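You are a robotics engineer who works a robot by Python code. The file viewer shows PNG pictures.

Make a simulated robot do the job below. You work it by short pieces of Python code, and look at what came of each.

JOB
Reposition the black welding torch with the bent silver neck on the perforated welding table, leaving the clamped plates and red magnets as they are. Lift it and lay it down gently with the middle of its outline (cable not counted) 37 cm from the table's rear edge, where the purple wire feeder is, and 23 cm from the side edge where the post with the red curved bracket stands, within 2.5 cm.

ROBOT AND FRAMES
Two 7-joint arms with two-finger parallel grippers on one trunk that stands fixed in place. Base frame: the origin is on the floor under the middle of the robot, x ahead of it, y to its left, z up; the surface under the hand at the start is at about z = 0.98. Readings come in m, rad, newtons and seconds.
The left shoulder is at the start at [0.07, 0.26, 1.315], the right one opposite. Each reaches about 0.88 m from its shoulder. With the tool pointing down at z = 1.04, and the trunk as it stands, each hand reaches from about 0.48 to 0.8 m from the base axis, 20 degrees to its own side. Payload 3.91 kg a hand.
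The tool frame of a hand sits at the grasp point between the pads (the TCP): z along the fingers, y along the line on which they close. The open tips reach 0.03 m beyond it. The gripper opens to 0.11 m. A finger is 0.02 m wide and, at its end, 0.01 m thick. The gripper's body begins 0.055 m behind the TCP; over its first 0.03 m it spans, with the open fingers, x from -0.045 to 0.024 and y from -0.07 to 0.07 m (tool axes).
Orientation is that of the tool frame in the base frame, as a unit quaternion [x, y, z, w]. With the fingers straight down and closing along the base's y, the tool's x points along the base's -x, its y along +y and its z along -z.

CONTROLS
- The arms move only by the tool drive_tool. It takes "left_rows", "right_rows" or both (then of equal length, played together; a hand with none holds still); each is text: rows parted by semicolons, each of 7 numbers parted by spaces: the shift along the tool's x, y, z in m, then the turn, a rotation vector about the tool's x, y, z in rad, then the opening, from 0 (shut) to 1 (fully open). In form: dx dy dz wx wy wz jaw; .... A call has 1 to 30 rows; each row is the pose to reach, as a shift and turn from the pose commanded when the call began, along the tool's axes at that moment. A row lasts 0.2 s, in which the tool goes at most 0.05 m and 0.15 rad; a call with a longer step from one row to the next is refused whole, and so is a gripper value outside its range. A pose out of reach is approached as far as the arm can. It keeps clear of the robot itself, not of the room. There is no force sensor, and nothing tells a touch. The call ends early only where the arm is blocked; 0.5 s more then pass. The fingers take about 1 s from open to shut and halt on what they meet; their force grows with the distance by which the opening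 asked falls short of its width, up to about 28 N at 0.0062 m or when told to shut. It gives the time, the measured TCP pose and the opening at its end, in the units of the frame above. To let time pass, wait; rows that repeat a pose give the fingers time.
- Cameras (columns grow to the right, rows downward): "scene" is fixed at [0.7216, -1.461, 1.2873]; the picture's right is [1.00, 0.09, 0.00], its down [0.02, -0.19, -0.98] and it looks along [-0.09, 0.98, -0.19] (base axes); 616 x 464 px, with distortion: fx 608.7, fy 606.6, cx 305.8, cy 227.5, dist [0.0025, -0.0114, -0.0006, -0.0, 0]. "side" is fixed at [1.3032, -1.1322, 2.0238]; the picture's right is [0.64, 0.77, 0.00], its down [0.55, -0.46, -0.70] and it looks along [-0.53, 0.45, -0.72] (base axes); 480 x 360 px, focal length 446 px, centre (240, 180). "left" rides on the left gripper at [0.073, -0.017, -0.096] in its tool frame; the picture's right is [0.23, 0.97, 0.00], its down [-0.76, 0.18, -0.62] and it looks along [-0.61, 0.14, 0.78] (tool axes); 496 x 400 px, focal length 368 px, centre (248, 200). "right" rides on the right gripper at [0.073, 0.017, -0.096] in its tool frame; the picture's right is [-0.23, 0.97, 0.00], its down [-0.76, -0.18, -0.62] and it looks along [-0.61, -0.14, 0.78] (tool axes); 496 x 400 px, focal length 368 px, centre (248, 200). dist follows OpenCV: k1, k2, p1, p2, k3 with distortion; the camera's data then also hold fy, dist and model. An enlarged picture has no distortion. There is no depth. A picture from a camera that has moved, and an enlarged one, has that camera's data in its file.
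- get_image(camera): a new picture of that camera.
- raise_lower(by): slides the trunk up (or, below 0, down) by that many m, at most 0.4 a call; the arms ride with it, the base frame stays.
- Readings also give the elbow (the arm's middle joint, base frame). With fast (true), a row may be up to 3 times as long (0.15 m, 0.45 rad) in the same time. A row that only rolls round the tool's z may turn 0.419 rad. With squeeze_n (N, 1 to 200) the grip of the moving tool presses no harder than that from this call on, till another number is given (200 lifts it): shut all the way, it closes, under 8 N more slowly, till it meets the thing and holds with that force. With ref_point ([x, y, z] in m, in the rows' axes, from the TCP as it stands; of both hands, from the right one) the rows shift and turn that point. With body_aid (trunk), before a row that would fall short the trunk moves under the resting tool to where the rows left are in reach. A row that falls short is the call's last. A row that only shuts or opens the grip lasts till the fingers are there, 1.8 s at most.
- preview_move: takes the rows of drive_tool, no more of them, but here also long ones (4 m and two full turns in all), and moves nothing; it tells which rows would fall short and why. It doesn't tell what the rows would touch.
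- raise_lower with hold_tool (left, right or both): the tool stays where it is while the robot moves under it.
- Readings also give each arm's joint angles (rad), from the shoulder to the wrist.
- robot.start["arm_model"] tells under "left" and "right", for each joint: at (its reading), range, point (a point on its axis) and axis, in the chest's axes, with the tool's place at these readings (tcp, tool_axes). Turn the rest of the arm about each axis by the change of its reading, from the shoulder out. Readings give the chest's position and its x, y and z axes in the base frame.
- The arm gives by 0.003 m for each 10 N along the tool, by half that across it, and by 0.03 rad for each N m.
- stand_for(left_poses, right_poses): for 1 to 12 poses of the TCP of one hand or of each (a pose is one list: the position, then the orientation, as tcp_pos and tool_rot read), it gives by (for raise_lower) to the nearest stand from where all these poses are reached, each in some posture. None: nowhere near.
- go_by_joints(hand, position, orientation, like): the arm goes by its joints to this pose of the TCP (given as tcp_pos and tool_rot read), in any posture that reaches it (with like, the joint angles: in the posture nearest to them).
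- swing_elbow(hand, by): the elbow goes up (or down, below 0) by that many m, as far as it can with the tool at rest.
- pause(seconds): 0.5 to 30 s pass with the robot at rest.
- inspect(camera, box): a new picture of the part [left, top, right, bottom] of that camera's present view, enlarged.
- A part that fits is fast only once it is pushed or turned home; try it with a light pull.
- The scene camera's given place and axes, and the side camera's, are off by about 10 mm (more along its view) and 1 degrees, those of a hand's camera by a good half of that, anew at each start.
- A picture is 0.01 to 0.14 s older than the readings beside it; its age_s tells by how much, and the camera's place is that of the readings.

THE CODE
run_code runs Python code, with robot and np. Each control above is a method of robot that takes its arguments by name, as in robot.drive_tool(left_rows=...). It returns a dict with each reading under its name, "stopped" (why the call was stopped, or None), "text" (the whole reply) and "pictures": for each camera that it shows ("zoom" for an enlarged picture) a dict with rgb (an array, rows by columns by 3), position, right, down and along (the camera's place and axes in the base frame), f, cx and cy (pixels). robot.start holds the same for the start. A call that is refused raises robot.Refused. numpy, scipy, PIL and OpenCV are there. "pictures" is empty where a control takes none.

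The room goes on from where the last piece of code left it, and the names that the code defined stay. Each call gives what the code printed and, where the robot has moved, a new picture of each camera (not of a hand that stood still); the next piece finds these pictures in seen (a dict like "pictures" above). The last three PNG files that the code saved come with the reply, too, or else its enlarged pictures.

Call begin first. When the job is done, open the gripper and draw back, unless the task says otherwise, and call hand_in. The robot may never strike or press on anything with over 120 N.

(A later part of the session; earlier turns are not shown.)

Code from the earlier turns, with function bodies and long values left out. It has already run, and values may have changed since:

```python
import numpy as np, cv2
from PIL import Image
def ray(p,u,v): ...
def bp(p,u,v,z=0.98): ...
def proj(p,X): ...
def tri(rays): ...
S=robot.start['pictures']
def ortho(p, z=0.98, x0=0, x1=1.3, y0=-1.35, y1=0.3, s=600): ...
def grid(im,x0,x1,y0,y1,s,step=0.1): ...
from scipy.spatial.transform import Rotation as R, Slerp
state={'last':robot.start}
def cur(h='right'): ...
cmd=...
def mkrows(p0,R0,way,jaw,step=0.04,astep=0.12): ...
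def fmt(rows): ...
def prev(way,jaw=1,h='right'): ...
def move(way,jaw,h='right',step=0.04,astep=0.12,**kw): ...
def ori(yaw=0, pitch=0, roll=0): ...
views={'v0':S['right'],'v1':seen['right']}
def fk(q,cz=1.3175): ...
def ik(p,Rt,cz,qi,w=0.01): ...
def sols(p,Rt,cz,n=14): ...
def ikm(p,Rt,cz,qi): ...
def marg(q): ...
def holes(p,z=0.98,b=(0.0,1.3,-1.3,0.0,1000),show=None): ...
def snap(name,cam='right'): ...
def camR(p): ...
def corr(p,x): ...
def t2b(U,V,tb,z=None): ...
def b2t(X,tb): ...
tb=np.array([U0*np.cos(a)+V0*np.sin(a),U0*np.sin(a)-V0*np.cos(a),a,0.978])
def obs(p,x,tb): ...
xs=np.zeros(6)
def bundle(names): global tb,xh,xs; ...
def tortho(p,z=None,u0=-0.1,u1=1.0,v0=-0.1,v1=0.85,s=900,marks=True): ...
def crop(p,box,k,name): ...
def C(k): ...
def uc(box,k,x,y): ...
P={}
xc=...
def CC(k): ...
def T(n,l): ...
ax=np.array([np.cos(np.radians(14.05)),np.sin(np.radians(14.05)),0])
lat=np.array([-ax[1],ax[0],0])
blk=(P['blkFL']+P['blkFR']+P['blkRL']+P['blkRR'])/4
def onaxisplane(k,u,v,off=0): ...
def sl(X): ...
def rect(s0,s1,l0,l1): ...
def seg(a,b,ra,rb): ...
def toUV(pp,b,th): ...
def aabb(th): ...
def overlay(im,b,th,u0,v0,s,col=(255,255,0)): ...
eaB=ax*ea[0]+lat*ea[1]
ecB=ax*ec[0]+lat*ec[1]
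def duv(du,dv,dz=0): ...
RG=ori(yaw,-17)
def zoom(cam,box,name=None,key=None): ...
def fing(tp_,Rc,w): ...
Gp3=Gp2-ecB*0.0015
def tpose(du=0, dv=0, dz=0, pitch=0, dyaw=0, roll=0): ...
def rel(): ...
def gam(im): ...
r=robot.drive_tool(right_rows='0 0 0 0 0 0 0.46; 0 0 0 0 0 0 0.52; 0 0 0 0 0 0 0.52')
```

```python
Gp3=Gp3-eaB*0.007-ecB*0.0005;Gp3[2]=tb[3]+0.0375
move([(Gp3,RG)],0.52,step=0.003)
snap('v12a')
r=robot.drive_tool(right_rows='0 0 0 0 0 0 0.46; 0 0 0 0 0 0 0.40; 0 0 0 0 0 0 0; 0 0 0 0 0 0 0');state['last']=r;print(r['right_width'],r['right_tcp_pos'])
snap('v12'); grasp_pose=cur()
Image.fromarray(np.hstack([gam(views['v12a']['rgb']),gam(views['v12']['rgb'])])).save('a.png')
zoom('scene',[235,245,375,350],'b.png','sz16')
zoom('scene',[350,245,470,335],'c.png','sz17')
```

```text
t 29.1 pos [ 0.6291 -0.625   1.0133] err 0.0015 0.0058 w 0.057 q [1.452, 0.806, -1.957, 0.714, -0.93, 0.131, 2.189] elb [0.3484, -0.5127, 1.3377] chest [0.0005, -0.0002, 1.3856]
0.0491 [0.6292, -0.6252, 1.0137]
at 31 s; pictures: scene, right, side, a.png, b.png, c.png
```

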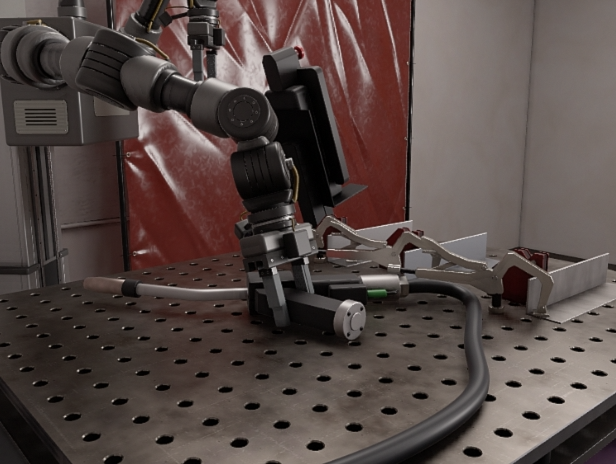

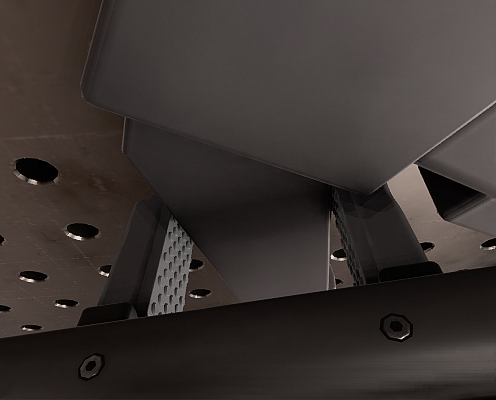

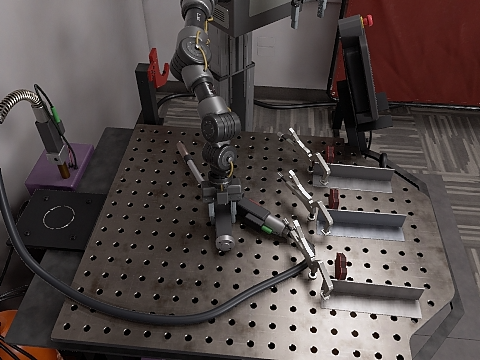

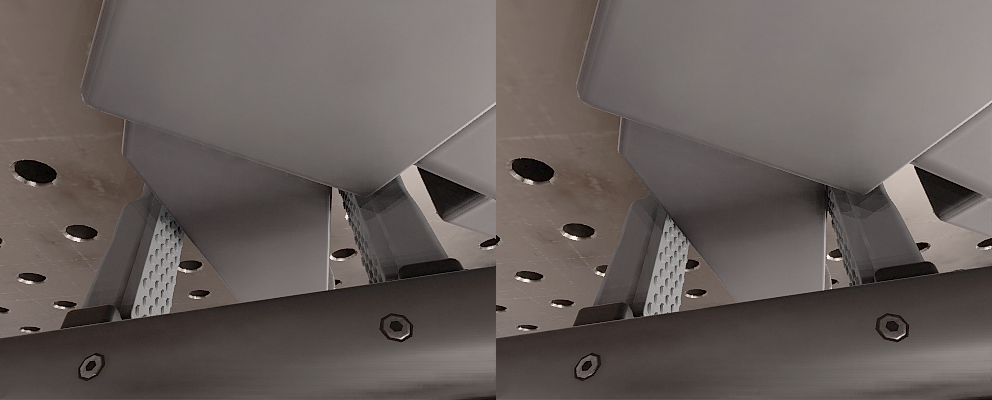

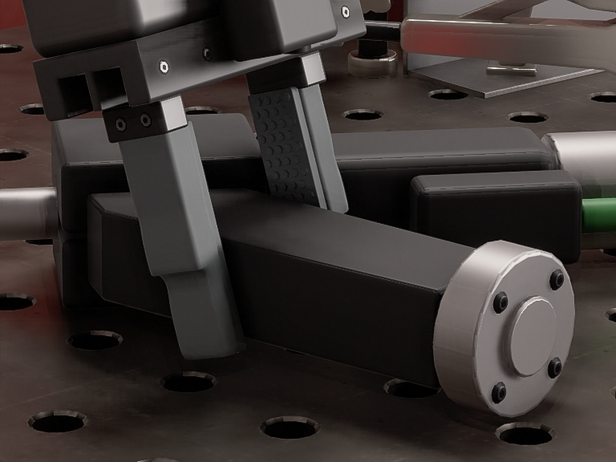

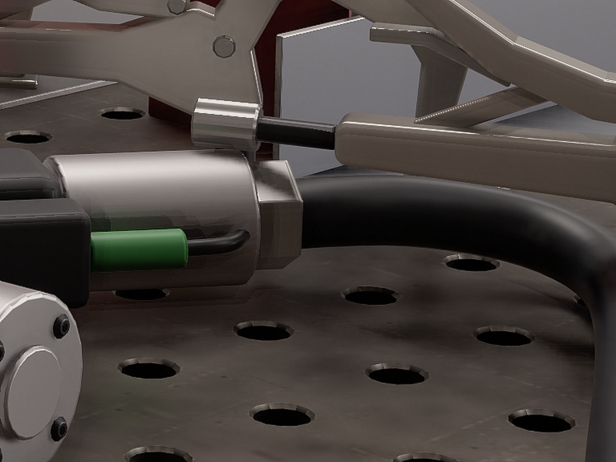

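```python
move([tpose(dz=0.005),tpose(-0.014,-0.014,0.006)],0,step=0.003);rel()
snap('v13')
Image.fromarray(np.hstack([gam(views['v12']['rgb']),gam(views['v13']['rgb'])])).save('a.png')
zoom('scene',[70,230,430,380],'b.png')
zoom('scene',[350,245,470,335],'c.png')
```

```text
t 33.0 pos [ 0.6138 -0.6264  1.0145] err 0.0079 0.0121 w 0.049 q [1.47, 0.887, -1.93, 0.869, -0.946, 0.038, 2.218] elb [0.3297, -0.5355, 1.347] chest [0.0016, -0.0011, 1.3853]
moved UV [-0.0118 -0.01  ] dz 0.0008 pitch 0.005 roll -0.007 yaw 0.005
at 33 s; pictures: scene, right, side, a.png, b.png, c.png
```

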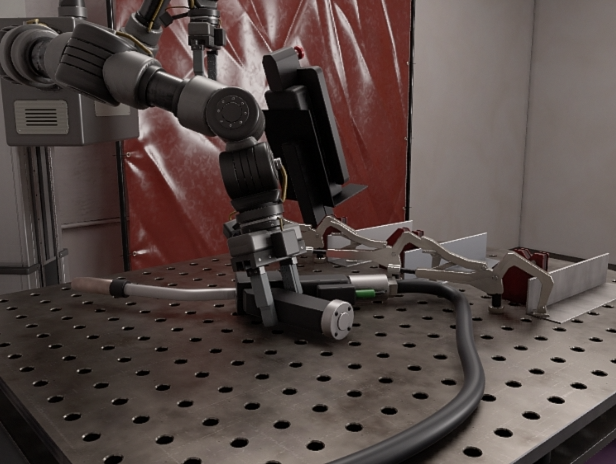

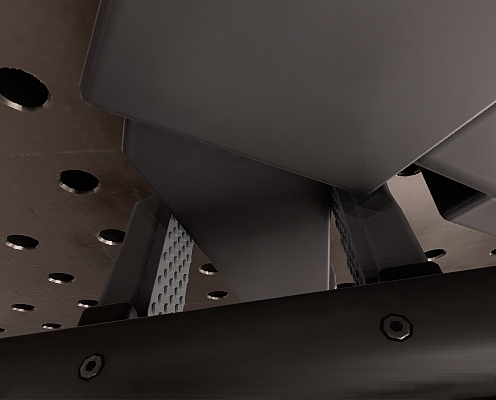

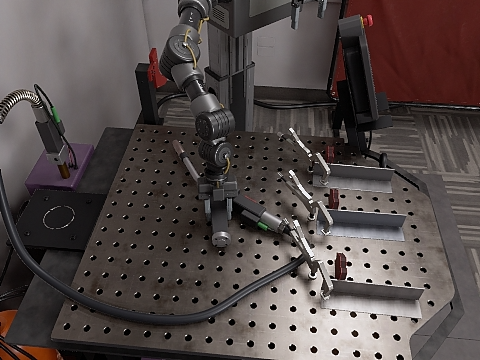

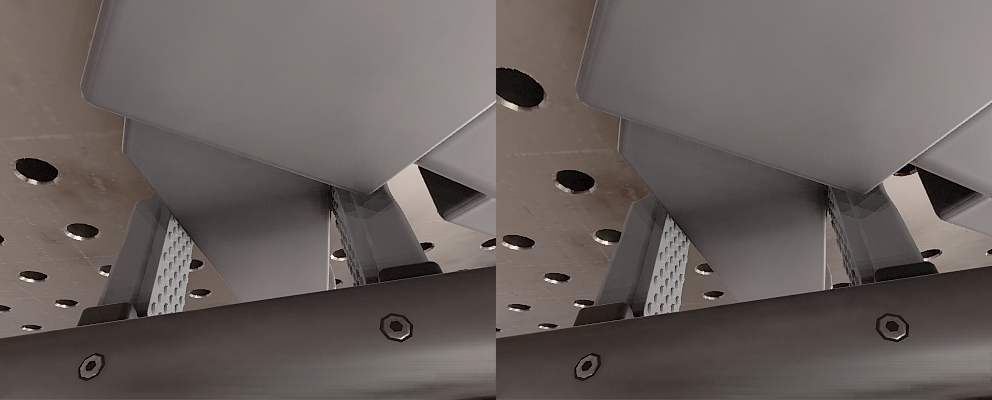

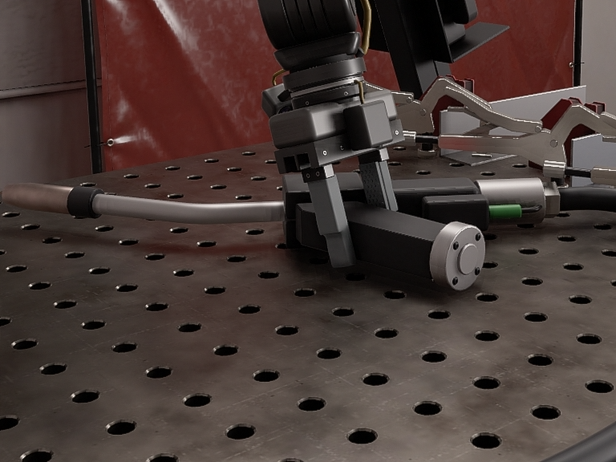

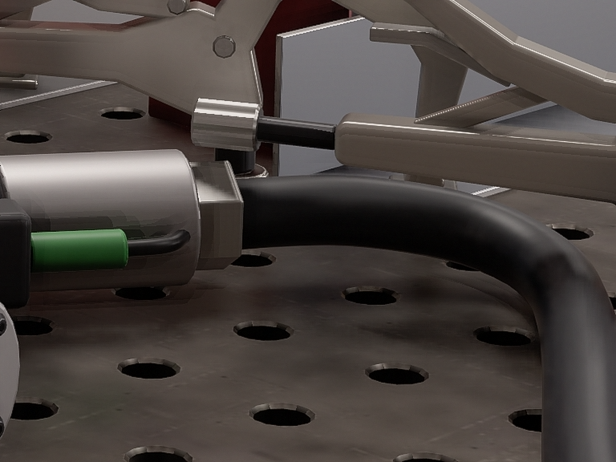

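```python
move([tpose(-0.016,-0.016,0.009),tpose(-0.026,-0.026,0.011),tpose(-0.030,-0.029,0.016)],0,step=0.003);rel()
snap('v14')
Image.fromarray(np.hstack([gam(views['v12']['rgb']),gam(views['v14']['rgb'])])).save('a.png')
zoom('scene',[40,230,400,380],'b.png')
zoom('scene',[350,245,470,335],'c.png')
```

```text
t 35.6 pos [ 0.5924 -0.6251  1.029 ] err 0.0054 0.0069 w 0.0492 q [1.499, 0.979, -1.894, 1.023, -0.986, -0.021, 2.253] elb [0.3044, -0.5584, 1.3584] chest [0.0006, 0.0008, 1.3859]
moved UV [-0.026 -0.026] dz 0.0153 pitch -0.002 roll 0.007 yaw -0.005
at 36 s; pictures: scene, right, side, a.png, b.png, c.png
```

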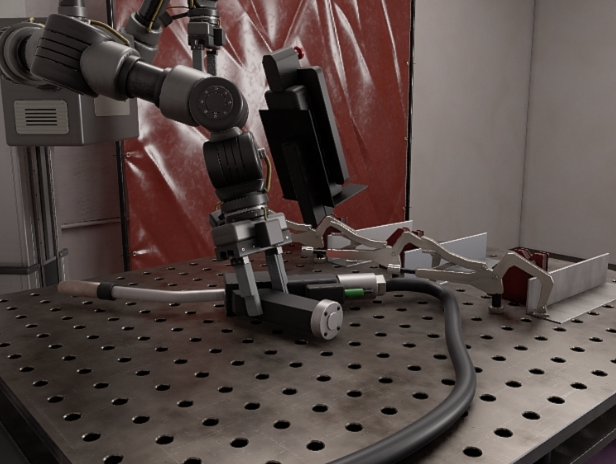

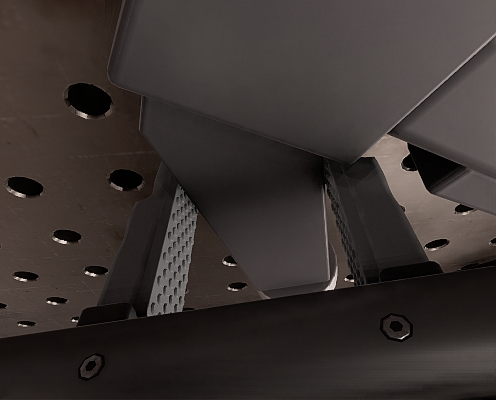

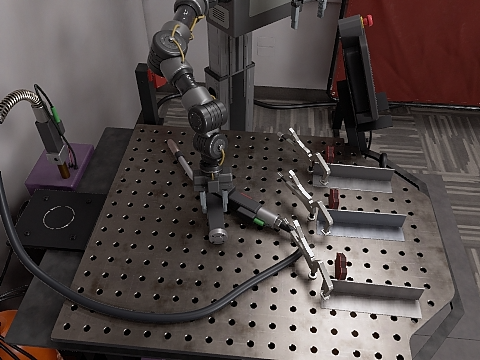

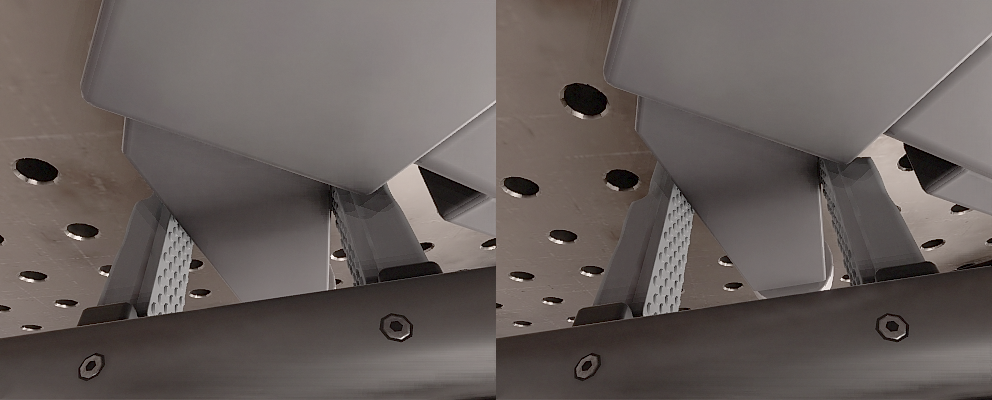

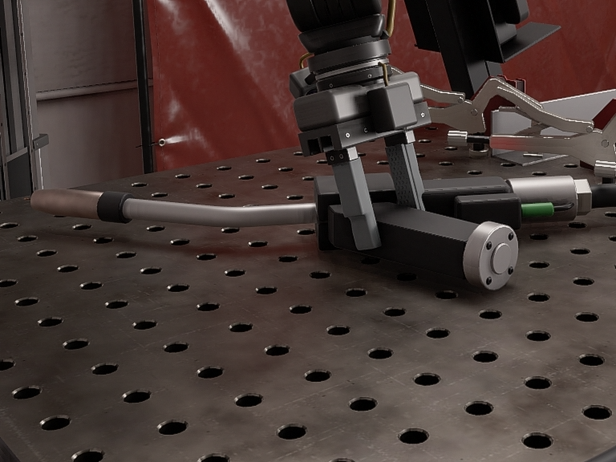

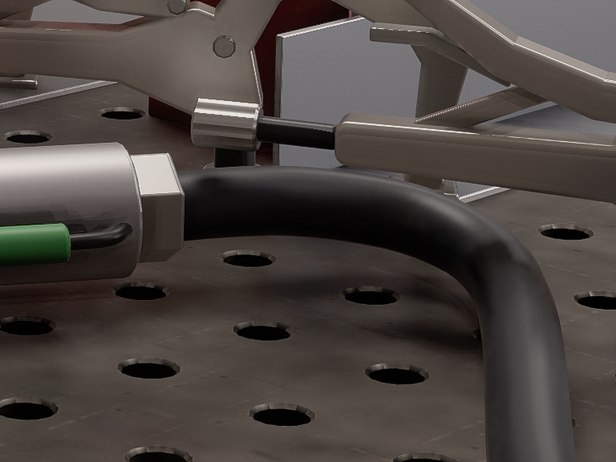

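```python
zoom('scene',[215,255,375,375],'a.png','sz18')
zoom('scene',[45,255,145,330],'b.png','sz19')
a_=zoom('side',[185,200,265,260],None,'dz4');b_=zoom('side',[150,125,230,185],None,'dz5')
Image.fromarray(np.hstack([a_['rgb'],b_['rgb']])).save('c.png')
r=robot.pause(seconds=1.0);state['last']=r;rel();print(r['right_width'])
```

```text
moved UV [-0.026 -0.026] dz 0.0153 pitch -0.002 roll 0.007 yaw -0.005
0.0492
at 37 s; pictures: scene, side, a.png, b.png, c.png
```

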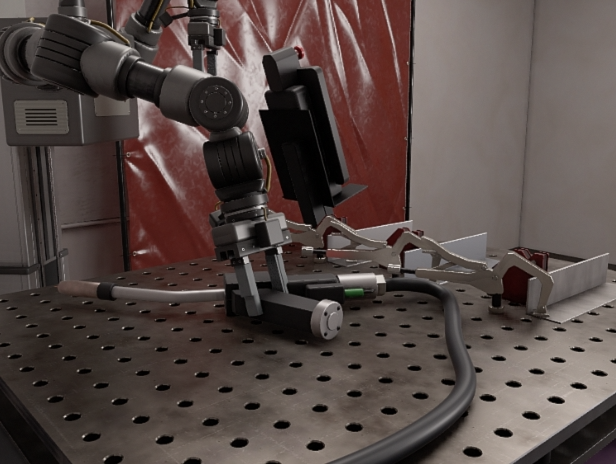

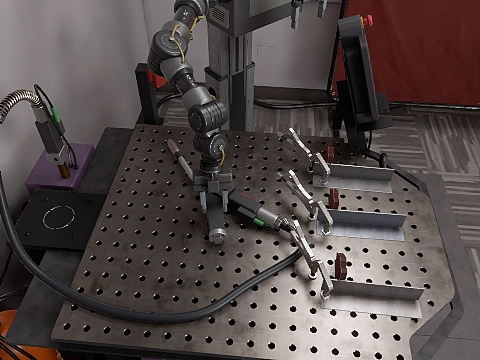

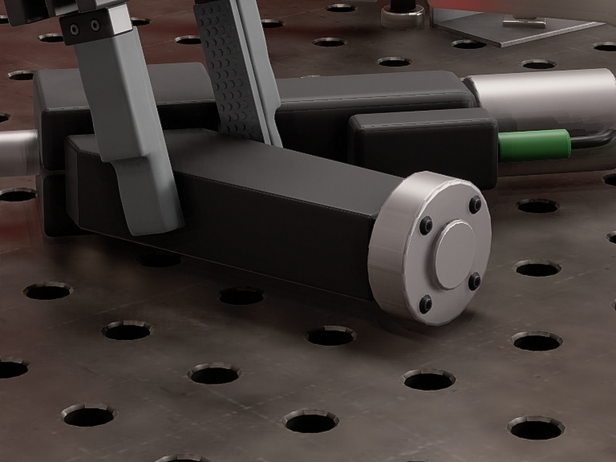

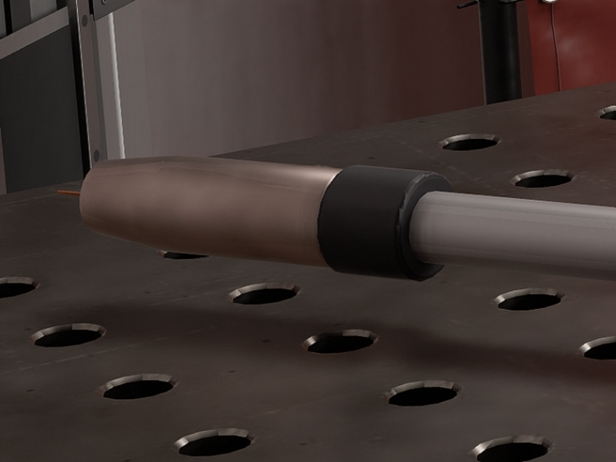

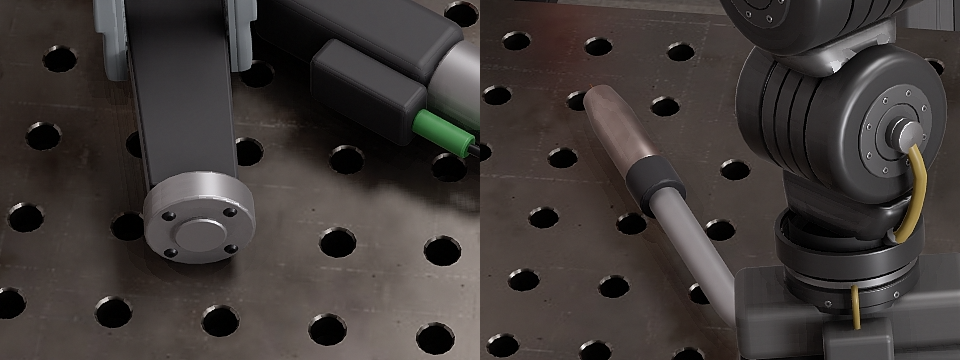

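```python
P0=dict(P)
T('flc',[('sz18',(455,255)),('dz4',(201,236))])
T('b1',[('sz18',(427,225)),('dz4',(169,215))])
T('b2',[('sz18',(476,204)),('dz4',(231,212))])
T('b3',[('sz18',(426,304)),('dz4',(170,253))])
T('b4',[('sz18',(475,281)),('dz4',(231,249))])
T('tip',[('sz19',(89,195)),('dz5',(118,95))])
T('collar',[('sz19',(422,227)),('dz5',(186,198))])
T('green',[('sz18',(569,144)),('dz4',(467,146))])
def fitpose(names):
    A=np.array([P0[n] for n in names]);B=np.array([P[n] for n in names])
    Rr,_=R.align_vectors(B-B.mean(0),A-A.mean(0));t=B.mean(0)-Rr.apply(A.mean(0))
    rv=Rr.as_rotvec();print('res',np.linalg.norm(Rr.apply(A)+t-B,axis=1),'pitch %.3f roll %.3f yaw %.3f'%(rv@lat,rv@ax,rv[2]))
    nb=Rr.apply(blk)+t;print('blk',nb,b2t(nb,tb),'h',nb[2]-tb[3]);return Rr,t
Rr,tt=fitpose(['flc','b1','b2','b3','b4','tip','collar','green'])
for n in ('flc','tip','collar','green'): print(n,P0[n][2]-tb[3],P[n][2]-tb[3])
```

```text
flc [ 0.6948 -0.6859  1.0028] h 0.0255 UV [0.3388 0.4719] res 0.0005
b1 [ 0.6853 -0.6965  1.0174] h 0.0401 UV [0.3246 0.4726] res 0.0002
b2 [ 0.7016 -0.6731  1.0171] h 0.0398 UV [0.3526 0.4675] res 0.0004
b3 [ 0.6852 -0.6973  0.9891] h 0.0118 UV [0.324  0.4732] res 0.0004
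b4 [ 0.7014 -0.6737  0.9889] h 0.0116 UV [0.3521 0.4679] res 0.0005
tip [ 0.2573 -0.5588  1.0036] h 0.0263 UV [0.1179 0.0734] res 0.0014
collar [ 0.3529 -0.5774  1.0027] h 0.0254 UV [0.1726 0.1539] res 0.0013
green [ 0.7353 -0.5558  1.0033] h 0.0260 UV [0.4592 0.408 ] res 0.0004
res [0.0006 0.0004 0.0002 0.0003 0.0002 0.0003 0.0007 0.0006] pitch -0.009 roll 0.005 yaw 0.025
blk [ 0.5607 -0.5716  1.0283] [0.3242 0.2963] h 0.051078348723619715
flc 0.025577708578432112 0.02549744980197932
tip 0.029145021784306557 0.026325099493138104
collar 0.027042616860977642 0.0254122245837054
green 0.024818359323091732 0.026020366101547454
at 37 s; pictures: none, as the robot has not moved
```

```python
def jaw(*vals):
    r=robot.drive_tool(right_rows='; '.join('0 0 0 0 0 0 %.3f'%v for v in vals));state['last']=r;print('jaw',r['right_width'],r['right_tcp_pos']);return r
jaw(0.48,0.53,0.53)
dy=0.025
Gn=Rr.apply(Gp3-[0.002,0,0]*np.array(0))+tt;Gn[2]=tb[3]+0.0375;RGn=R.from_rotvec([0,0,dy])*RG
print(Gn,cmd['right'][0])
move([(Gn+[0,0,0.014],RGn),(Gn,RGn)],0.53,step=0.005)
snap('v15a')
jaw(0.46,0.40,0,0)
snap('v15');grasp_pose=cur()
Image.fromarray(np.hstack([gam(views['v15a']['rgb']),gam(views['v15']['rgb'])])).save('a.png')
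zoom('side',[180,160,270,227],'b.png')
zoom('side',[250,195,340,285],'c.png','dz6')
```

```text
jaw 0.058 [0.589, -0.6268, 1.0299]
[ 0.5975 -0.6298  1.0148] [ 0.5873 -0.6255  1.0308]
t 39.5 pos [ 0.5995 -0.6296  1.0135] err 0.0024 0.0042 w 0.058 q [1.457, 0.932, -1.901, 0.916, -0.948, 0.026, 2.19] elb [0.3156, -0.5479, 1.3457] chest [0.0011, -0.001, 1.3852]
jaw 0.0485 [0.6, -0.6296, 1.0132]
at 41 s; pictures: scene, right, side, a.png, b.png, c.png
```

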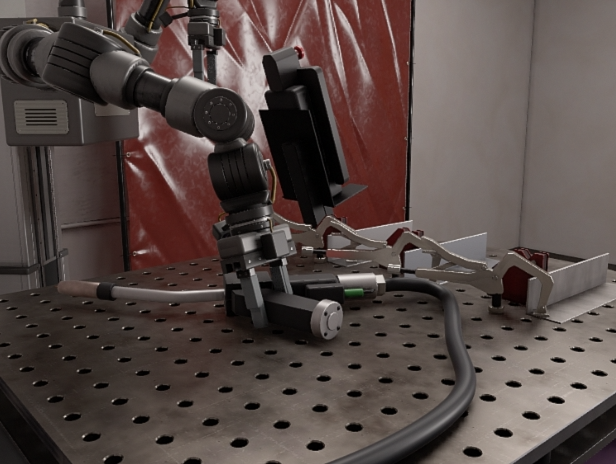

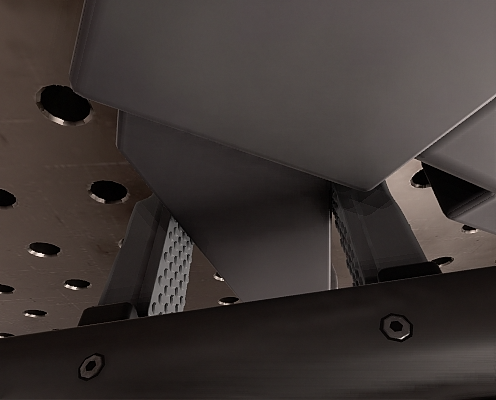

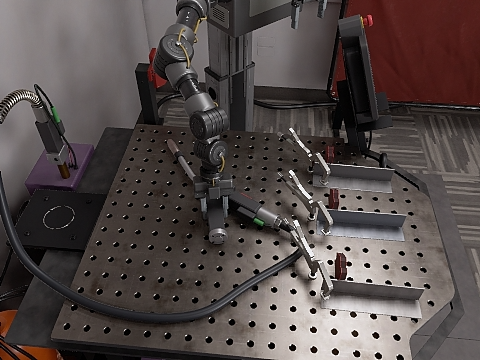

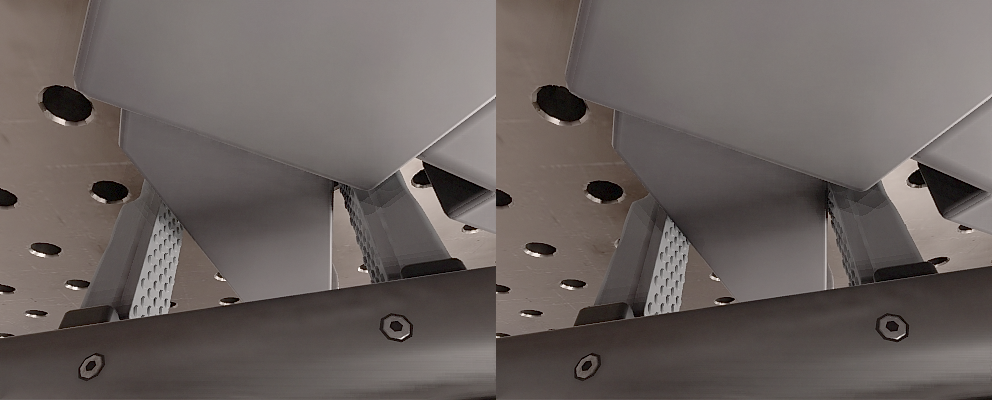

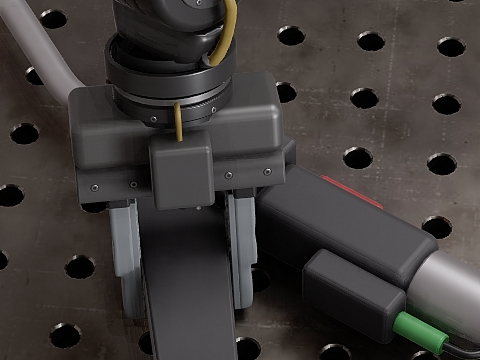

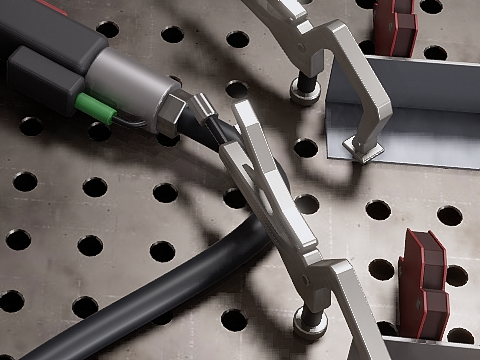

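```python
BOX={'tip':[45,255,145,330],'mid':[205,255,405,360]}
def grab(): return {k:cv2.cvtColor(robot.inspect(camera='scene',box=b)['pictures']['zoom']['rgb'],cv2.COLOR_RGB2GRAY) for k,b in BOX.items()}
def track(a,b,c,hw,hh,sr=45):
    x,y=c;t=a[y-hh:y+hh,x-hw:x+hw];y0=max(0,y-hh-sr);x0=max(0,x-hw-sr);s=b[y0:y+hh+sr,x0:x+hw+sr]
    m=cv2.matchTemplate(s,t,cv2.TM_CCOEFF_NORMED);_,v,_,l=cv2.minMaxLoc(m)
    return l[0]+x0-(x-hw),l[1]+y0-(y-hh),round(v,2)
z=zoom('scene',BOX['mid'],None,'szm');print(z['f'],z['cx'],z['cy'],z['rgb'].shape)
def featpix(X): return tuple(np.round(proj(CC('szm'),X)).astype(int))
F={'collar':('tip',(370,222),60,45,3734/0.95),'flange':('mid',featpix(P['flc']),36,40,z['f']/0.82),'green':('mid',featpix(P['green']),40,16,z['f']/0.95),'neck':('mid',featpix(Rr.apply(blk-ax*0.036-[0,0,0.026])+tt),22,16,z['f']/0.93)}
ref=grab();log=[]
for dz in (0.003,0.006,0.009,0.012):
    move([(Gn+[0,0,dz],RGn)],0,step=0.003)
    g=grab();p,Rm=cur();rv=(Rm*grasp_pose[1].inv()).as_rotvec()
    s='cmd %.0f tcp dz %.1f rot a %.3f c %.3f |'%(dz*1000,(p[2]-grasp_pose[0][2])*1000,rv@eaB,rv@ecB)
    for n,(k,c,hw,hh,sc) in F.items():
        dx,dy_,v=track(ref[k],g[k],c,hw,hh);s+=' %s x%.1f up%.1f (%.2f)'%(n,dx/sc*1000,-dy_/sc*1000,v)
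    print(s)
snap('v16')
Image.fromarray(np.hstack([gam(views['v15']['rgb']),gam(views['v16']['rgb'])])).save('a.png')
Image.fromarray(np.vstack([gam(ref['mid']),gam(g['mid'])])).save('b.png')
```

```text
1874.5 310.3 -16.3 (462, 616, 3)
t 41.5 pos [ 0.6007 -0.6303  1.0143] err 0.0048 0.0053 w 0.0485 q [1.457, 0.93, -1.899, 0.916, -0.951, 0.021, 2.189] elb [0.3183, -0.5472, 1.3444] chest [0.0, 0.0008, 1.3848]
cmd 3 tcp dz 1.1 rot a -0.007 c 0.002 | collar x0.0 up0.8 (1.00) flange x0.0 up0.0 (0.99) green x0.0 up-0.5 (0.99) neck x0.0 up0.5 (1.00)
t 42.3 pos [ 0.6014 -0.631   1.0139] err 0.0080 0.0113 w 0.0485 q [1.463, 0.932, -1.901, 0.92, -0.953, 0.016, 2.185] elb [0.3177, -0.5468, 1.3451] chest [0.0014, -0.0026, 1.3859]
cmd 6 tcp dz 0.7 rot a -0.012 c 0.003 | collar x-0.8 up1.8 (0.99) flange x1.3 up-0.4 (0.96) green x0.5 up-1.5 (0.98) neck x0.5 up0.5 (0.99)
!! time: 43.0
left_tcp_pos: [0.3833, -0.0722, 1.3603]
left_tool_rot: [0.0, 1.0, 0.001, -0.001]
left_width: 0.1101
left_joint angles: [2.588, -0.168, -1.984, 1.752, -0.717, 0.867, -2.611]
left_elbow: [0.2728, 0.1679, 1.687]
right_tcp_pos: [0.6013, -0.634, 1.0145]
right_tool_rot: [0.268, 0.952, -0.051, 0.142]
right_width: 0.0484
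right_joint angles: [1.499, 0.935, -1.965, 0.955, -0.934, 0.021, 2.22]
right_elbow: [0.3164, -0.5482, 1.3513]
right joints allow a turn about the tool's z of: [1.047, -5.411]
trunk travel left (down, up): [-0.895, 0.045]
chest position: [0.0037, -0.0028, 1.3841]
chest axes: [[1.0, -0.0001, -0.0021], [0.0001, 1.0, 0.002], [0.0021, -0.002, 1.0]]
t 43.0 pos [ 0.6013 -0.634   1.0145] err 0.0109 0.0228 w 0.0484 q [1.499, 0.935, -1.965, 0.955, -0.934, 0.021, 2.22] elb [0.3164, -0.5482, 1.3513] chest [0.0037, -0.0028, 1.3841]
cmd 9 tcp dz 1.3 rot a -0.023 c -0.005 | collar x-2.0 up2.5 (0.98) flange x1.3 up0.9 (0.95) green x0.0 up-1.5 (0.97) neck x0.0 up1.0 (0.99)
t 44.5 pos [ 0.5955 -0.63    1.0324] err 0.0060 0.0173 w 0.0492 q [1.534, 0.972, -1.939, 1.009, -0.977, 0.017, 2.241] elb [0.3091, -0.5576, 1.364] chest [0.0019, -0.0026, 1.3837]
cmd 12 tcp dz 19.2 rot a 0.010 c 0.007 | collar x-2.8 up-11.4 (0.18) flange x-2.2 up13.1 (0.82) green x-5.1 up12.7 (0.91) neck x-4.5 up20.8 (0.98)
at 45 s; pictures: scene, right, left, side, a.png, b.png
```

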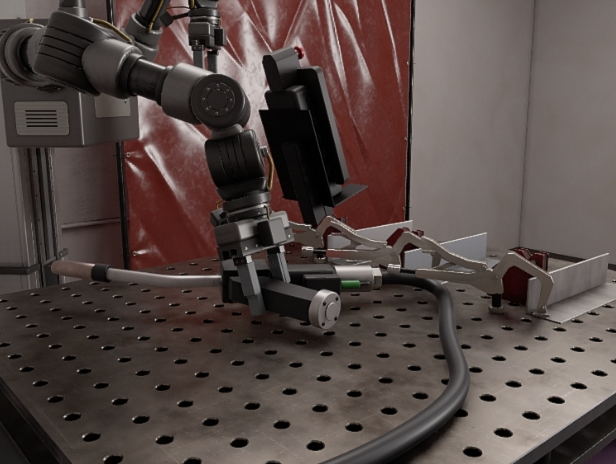

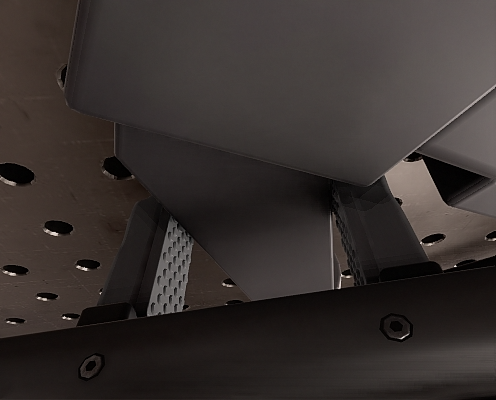

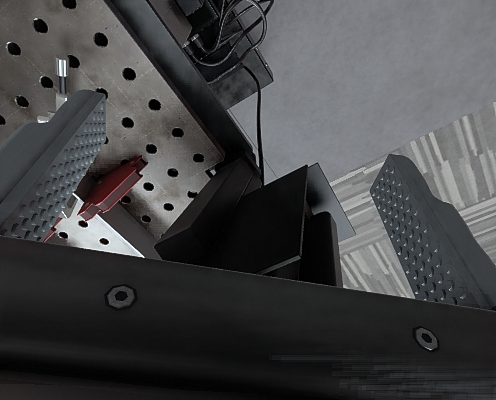

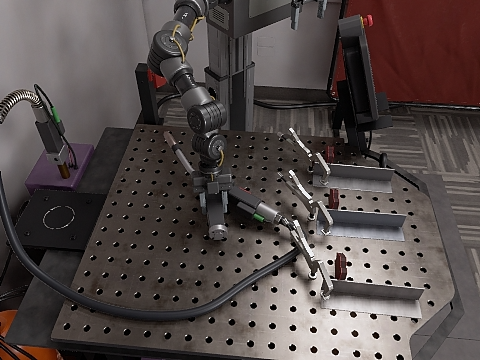

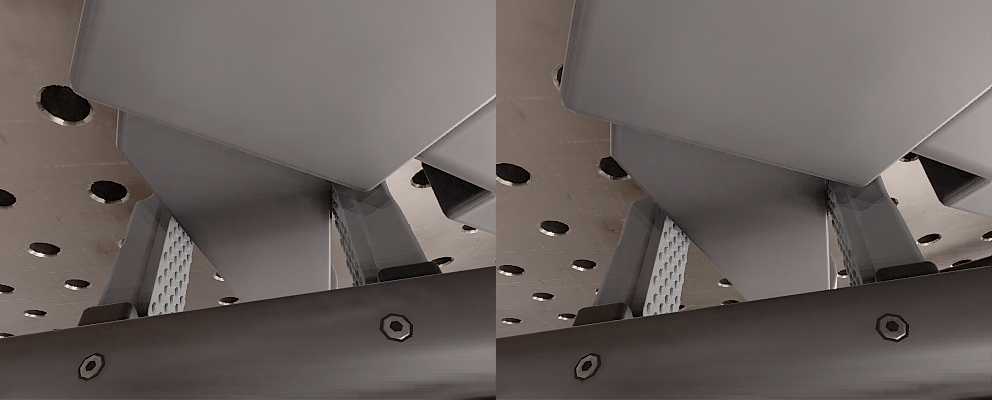

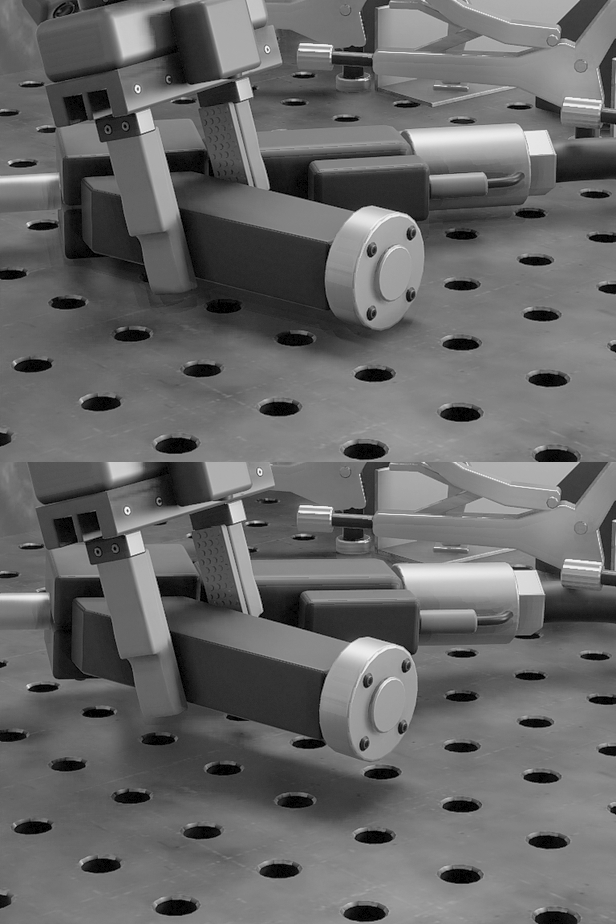

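```python
pm=np.array([0.6013,-0.634,1.0145]);Rm_=R.from_quat([0.268,0.952,-0.051,0.142])
ptrue=Gn+[0,0,0.009]+RGn.apply(Rm_.inv().apply(Gn+[0,0,0.012]-pm));Rtrue=RGn*Rm_.inv()*RGn
cmd['right']=(ptrue,Rtrue);print(ptrue,cur()[0],(cur()[1]*Rtrue.inv()).as_rotvec())
def move(way,jaw,h='right',step=0.04,astep=0.12,**kw):
    p0,R0=cmd[h]
    rows=mkrows(p0,R0,way,jaw,step,astep)
    assert len(rows)<=30,len(rows)
    r=robot.drive_tool(**{h+'_rows':fmt(rows)},**kw)
    state['last']=r
    p,Rm=cur(h)
    if r['stopped'] or 'short' in r['text'] or 'block' in r['text']:
        print('!!',r['text']); cmd[h]=(p,Rm); raise RuntimeError('move fell short')
    cmd[h]=(np.array(way[-1][0],float),way[-1][1])
    print('t',r['time'],'pos',p,'err',p-way[-1][0],(Rm*way[-1][1].inv()).as_rotvec(),'w',r[h+'_width'],'q',r[h+'_joint angles'],'elb',r[h+'_elbow'])
    return r
p1=ptrue+[0,0,-0.004]
move([(p1,Rtrue),(p1+duv(-0.025,-0.015),Rtrue)],0,step=0.003);rel()
snap('v17')
Image.fromarray(np.hstack([gam(views['v16']['rgb']),gam(views['v17']['rgb'])])).save('a.png')
zoom('scene',[180,240,480,380],'b.png')
zoom('side',[240,190,340,290],'c.png')
```

```text
[ 0.5936 -0.6259  1.0361] [ 0.5955 -0.63    1.0324] [-0.0074  0.0045 -0.004 ]
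t 47.4 pos [ 0.5683 -0.6353  1.0293] err [ 0.003  -0.0025 -0.0028] [ 0.0053 -0.0009  0.0128] w 0.0489 q [1.527, 1.066, -1.916, 1.131, -0.965, -0.019, 2.234] elb [0.2802, -0.5762, 1.3613]
moved UV [-0.0265 -0.0183] dz 0.0161 pitch -0.011 roll 0.023 yaw 0.006
at 47 s; pictures: scene, right, side, a.png, b.png, c.png
```

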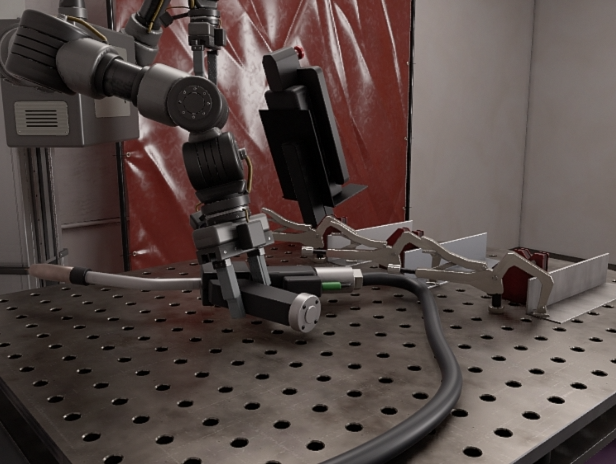

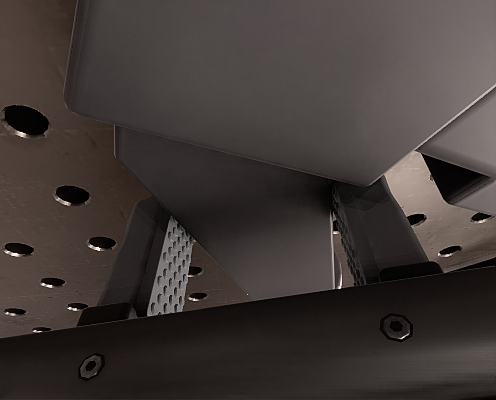

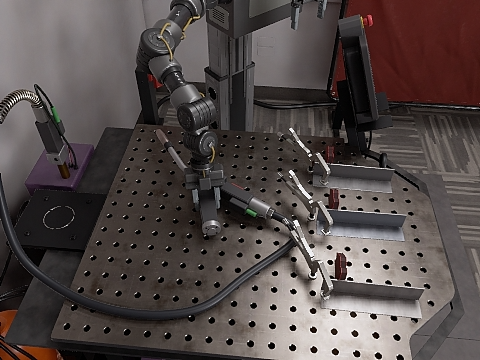

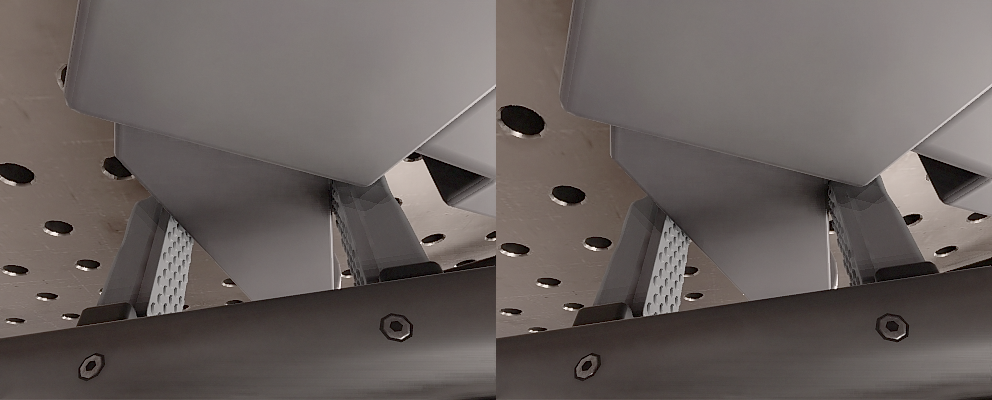

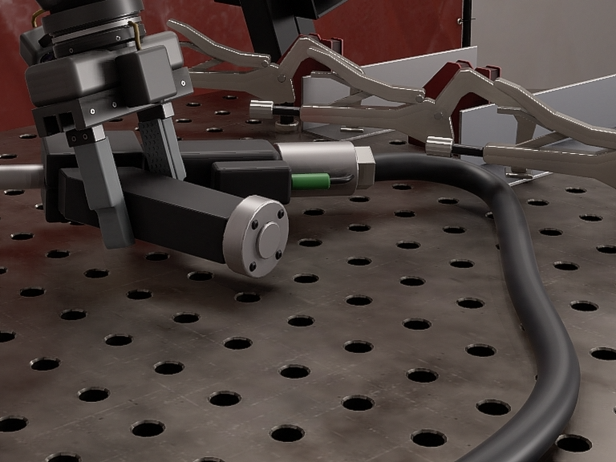

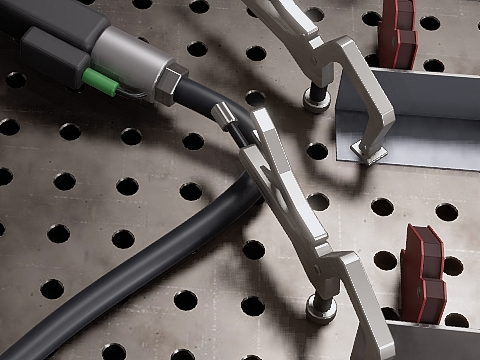

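```python
q=np.array(state['last']['right_joint angles']);czz=state['last']['chest position'][2]
for uv in ((153,48),(168,64)):
    o,d=ray(corr(S['side'],xs),*uv);nV=duv(0,1)
    for Vb in (-0.10,-0.08,-0.06,-0.04,-0.02):
        X=o+d*((t2b(0,Vb,tb)-o)@nV)/(d@nV)
        out=[]
        for du in (0,-0.05):
            q2,e=ik(cur()[0]+duv(du,0),cur()[1],czz,q,0.001);pts=fk(q2,czz)[2];a_,b_=pts[1],pts[3]
            t=np.clip((X-a_)@(b_-a_)/((b_-a_)@(b_-a_)),0,1);out.append(np.linalg.norm(a_+t*(b_-a_)-X))
        print(uv,Vb,X,proj(corr(S['scene'],xc),X),np.round(out,3))
zoom('scene',[0,0,280,210],'a.png')
zoom('side',[110,10,250,140],'b.png')
```

```text
(153, 48) -0.1 [ 0.0899 -0.4807  1.2528] [-28.4329 127.1589] [0.147 0.133]
(153, 48) -0.08 [ 0.1084 -0.4905  1.2643] [-22.0742 120.1672] [0.13  0.115]
(153, 48) -0.06 [ 0.1269 -0.5003  1.2759] [-15.5431 112.9858] [0.113 0.097]
(153, 48) -0.04 [ 0.1455 -0.5101  1.2874] [ -8.8324 105.6069] [0.096 0.079]
(153, 48) -0.02 [ 0.164  -0.5199  1.299 ] [-1.9345 98.0224] [0.079 0.061]
(168, 64) -0.1 [ 0.1212 -0.4496  1.1954] [  3.8748 160.2223] [0.174 0.169]
(168, 64) -0.08 [ 0.1392 -0.4599  1.2079] [  9.9309 153.4271] [0.157 0.152]
(168, 64) -0.06 [ 0.1573 -0.4702  1.2203] [ 16.1523 146.4464] [0.14  0.136]
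(168, 64) -0.04 [ 0.1753 -0.4804  1.2327] [ 22.5458 139.2726] [0.123 0.121]
(168, 64) -0.02 [ 0.1933 -0.4907  1.2452] [ 29.1187 131.8975] [0.107 0.107]
at 47 s; pictures: a.png, b.png
```

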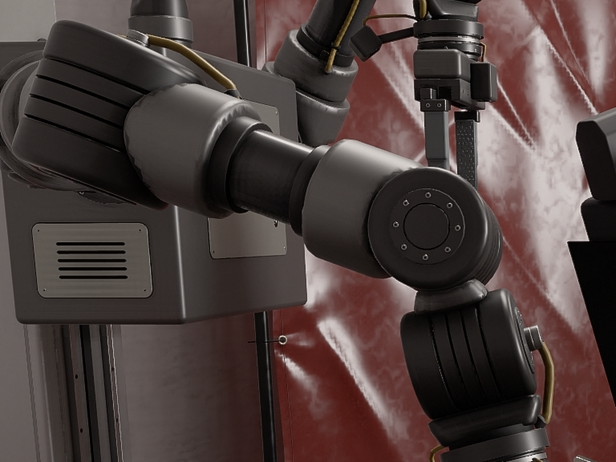

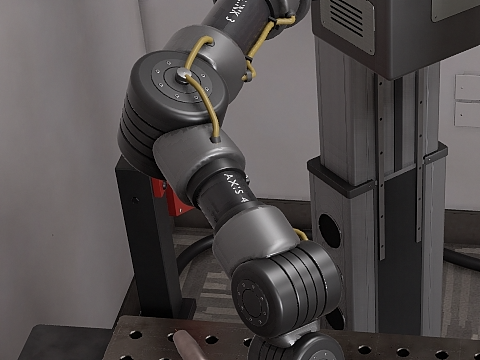

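```python
def inhand(k0,k1):
    a=cv2.cvtColor(gam(views[k0]['rgb']),cv2.COLOR_RGB2GRAY);b=cv2.cvtColor(gam(views[k1]['rgb']),cv2.COLOR_RGB2GRAY)
    out=[]
    for c,hw,hh in (((122,128),14,14),((366,182),16,12),((428,155),14,10)):
        out.append(track(a,b,c,hw,hh,25))
    print('in-hand px',out)
p2=cmd['right'][0]+duv(-0.045,-0.008,0.001)
move([(p2,Rtrue)],0,step=0.003);rel()
snap('v18');inhand('v17','v18')
Image.fromarray(np.hstack([gam(views['v17']['rgb']),gam(views['v18']['rgb'])])).save('a.png')
zoom('scene',[160,240,460,380],'b.png','sz20')
zoom('side',[230,185,330,285],'c.png','dz7')
```

```text
t 51.0 pos [ 0.5309 -0.6604  1.0296] err [ 0.0032 -0.0015 -0.0035] [ 0.004  -0.0042  0.0295] w 0.0493 q [1.525, 1.18, -1.904, 1.213, -0.956, -0.033, 2.178] elb [0.2436, -0.6001, 1.3634]
moved UV [-0.0707 -0.0268] dz 0.0164 pitch -0.014 roll 0.021 yaw 0.022
in-hand px [(-2, 3, 0.87), (-1, -1, 0.97), (2, -1, 0.94)]
at 51 s; pictures: scene, right, side, a.png, b.png, c.png
```

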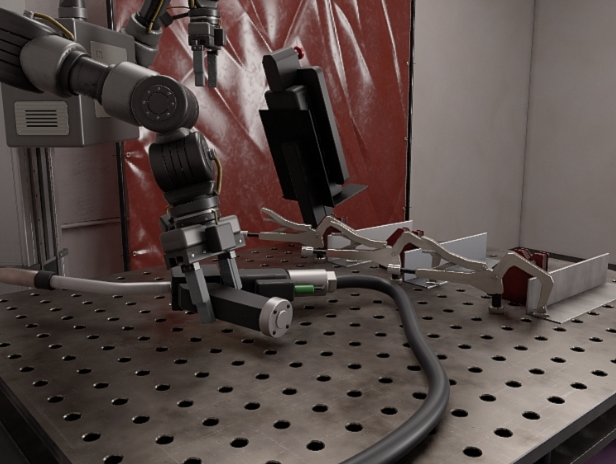

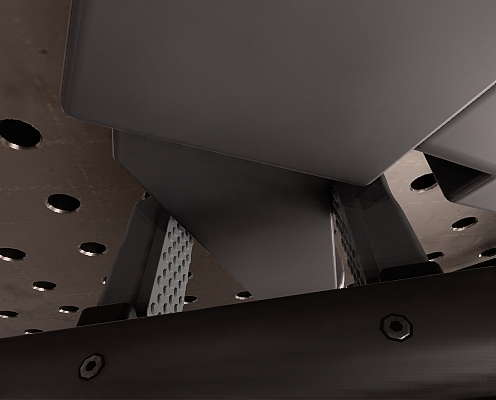

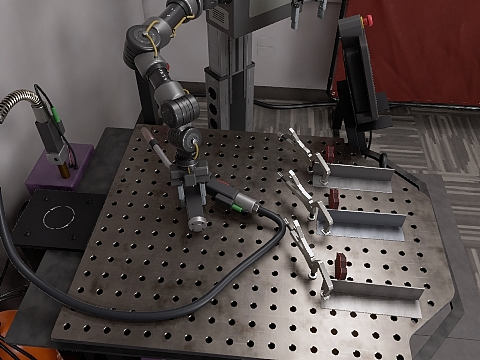

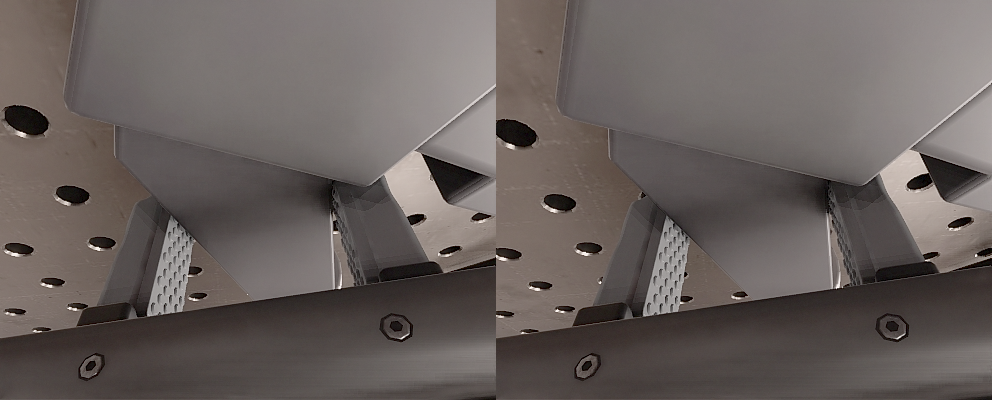

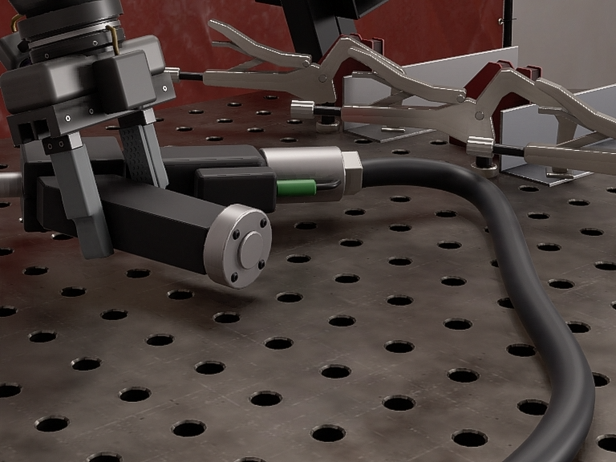

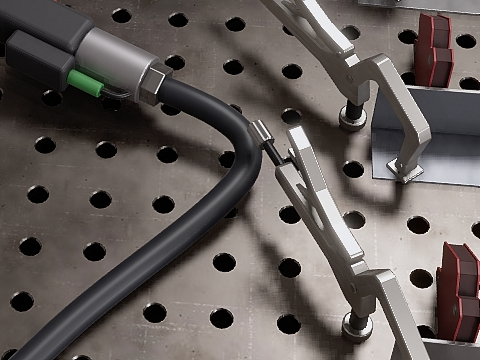

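```python
p3=cmd['right'][0]+duv(-0.003,-0.03,0.002)
move([(p3,Rtrue)],0,step=0.003);rel()
snap('v19');inhand('v18','v19')
z=zoom('side',[180,150,340,290],None,'dz8')
im=tortho(CC('dz8'),z=tb[3]+0.027,u0=0.2,u1=0.7,v0=0.15,v1=0.65,s=1600)
for a_,b_ in (('knob2','piv2'),('knob','hend')): cv2.line(im,*[tuple(np.round((b2t(P0[k],tb)-[0.2,0.15])*1600).astype(int)) for k in (a_,b_)],(255,0,255),2)
Image.fromarray(im).save('a.png')
zoom('scene',[160,240,460,380],'b.png','sz21')
```

```text
t 54.0 pos [ 0.5084 -0.6426  1.0327] err [ 0.0039 -0.0029 -0.0024] [0.0043 0.0015 0.0105] w 0.0493 q [1.491, 1.251, -1.82, 1.372, -1.007, -0.127, 2.246] elb [0.216, -0.6094, 1.3619]
moved UV [-0.0742 -0.0553] dz 0.0195 pitch -0.008 roll 0.023 yaw 0.003
in-hand px [(1, -7, 0.93), (-1, -2, 0.95), (-2, -2, 0.98)]
at 54 s; pictures: scene, right, side, a.png, b.png
```

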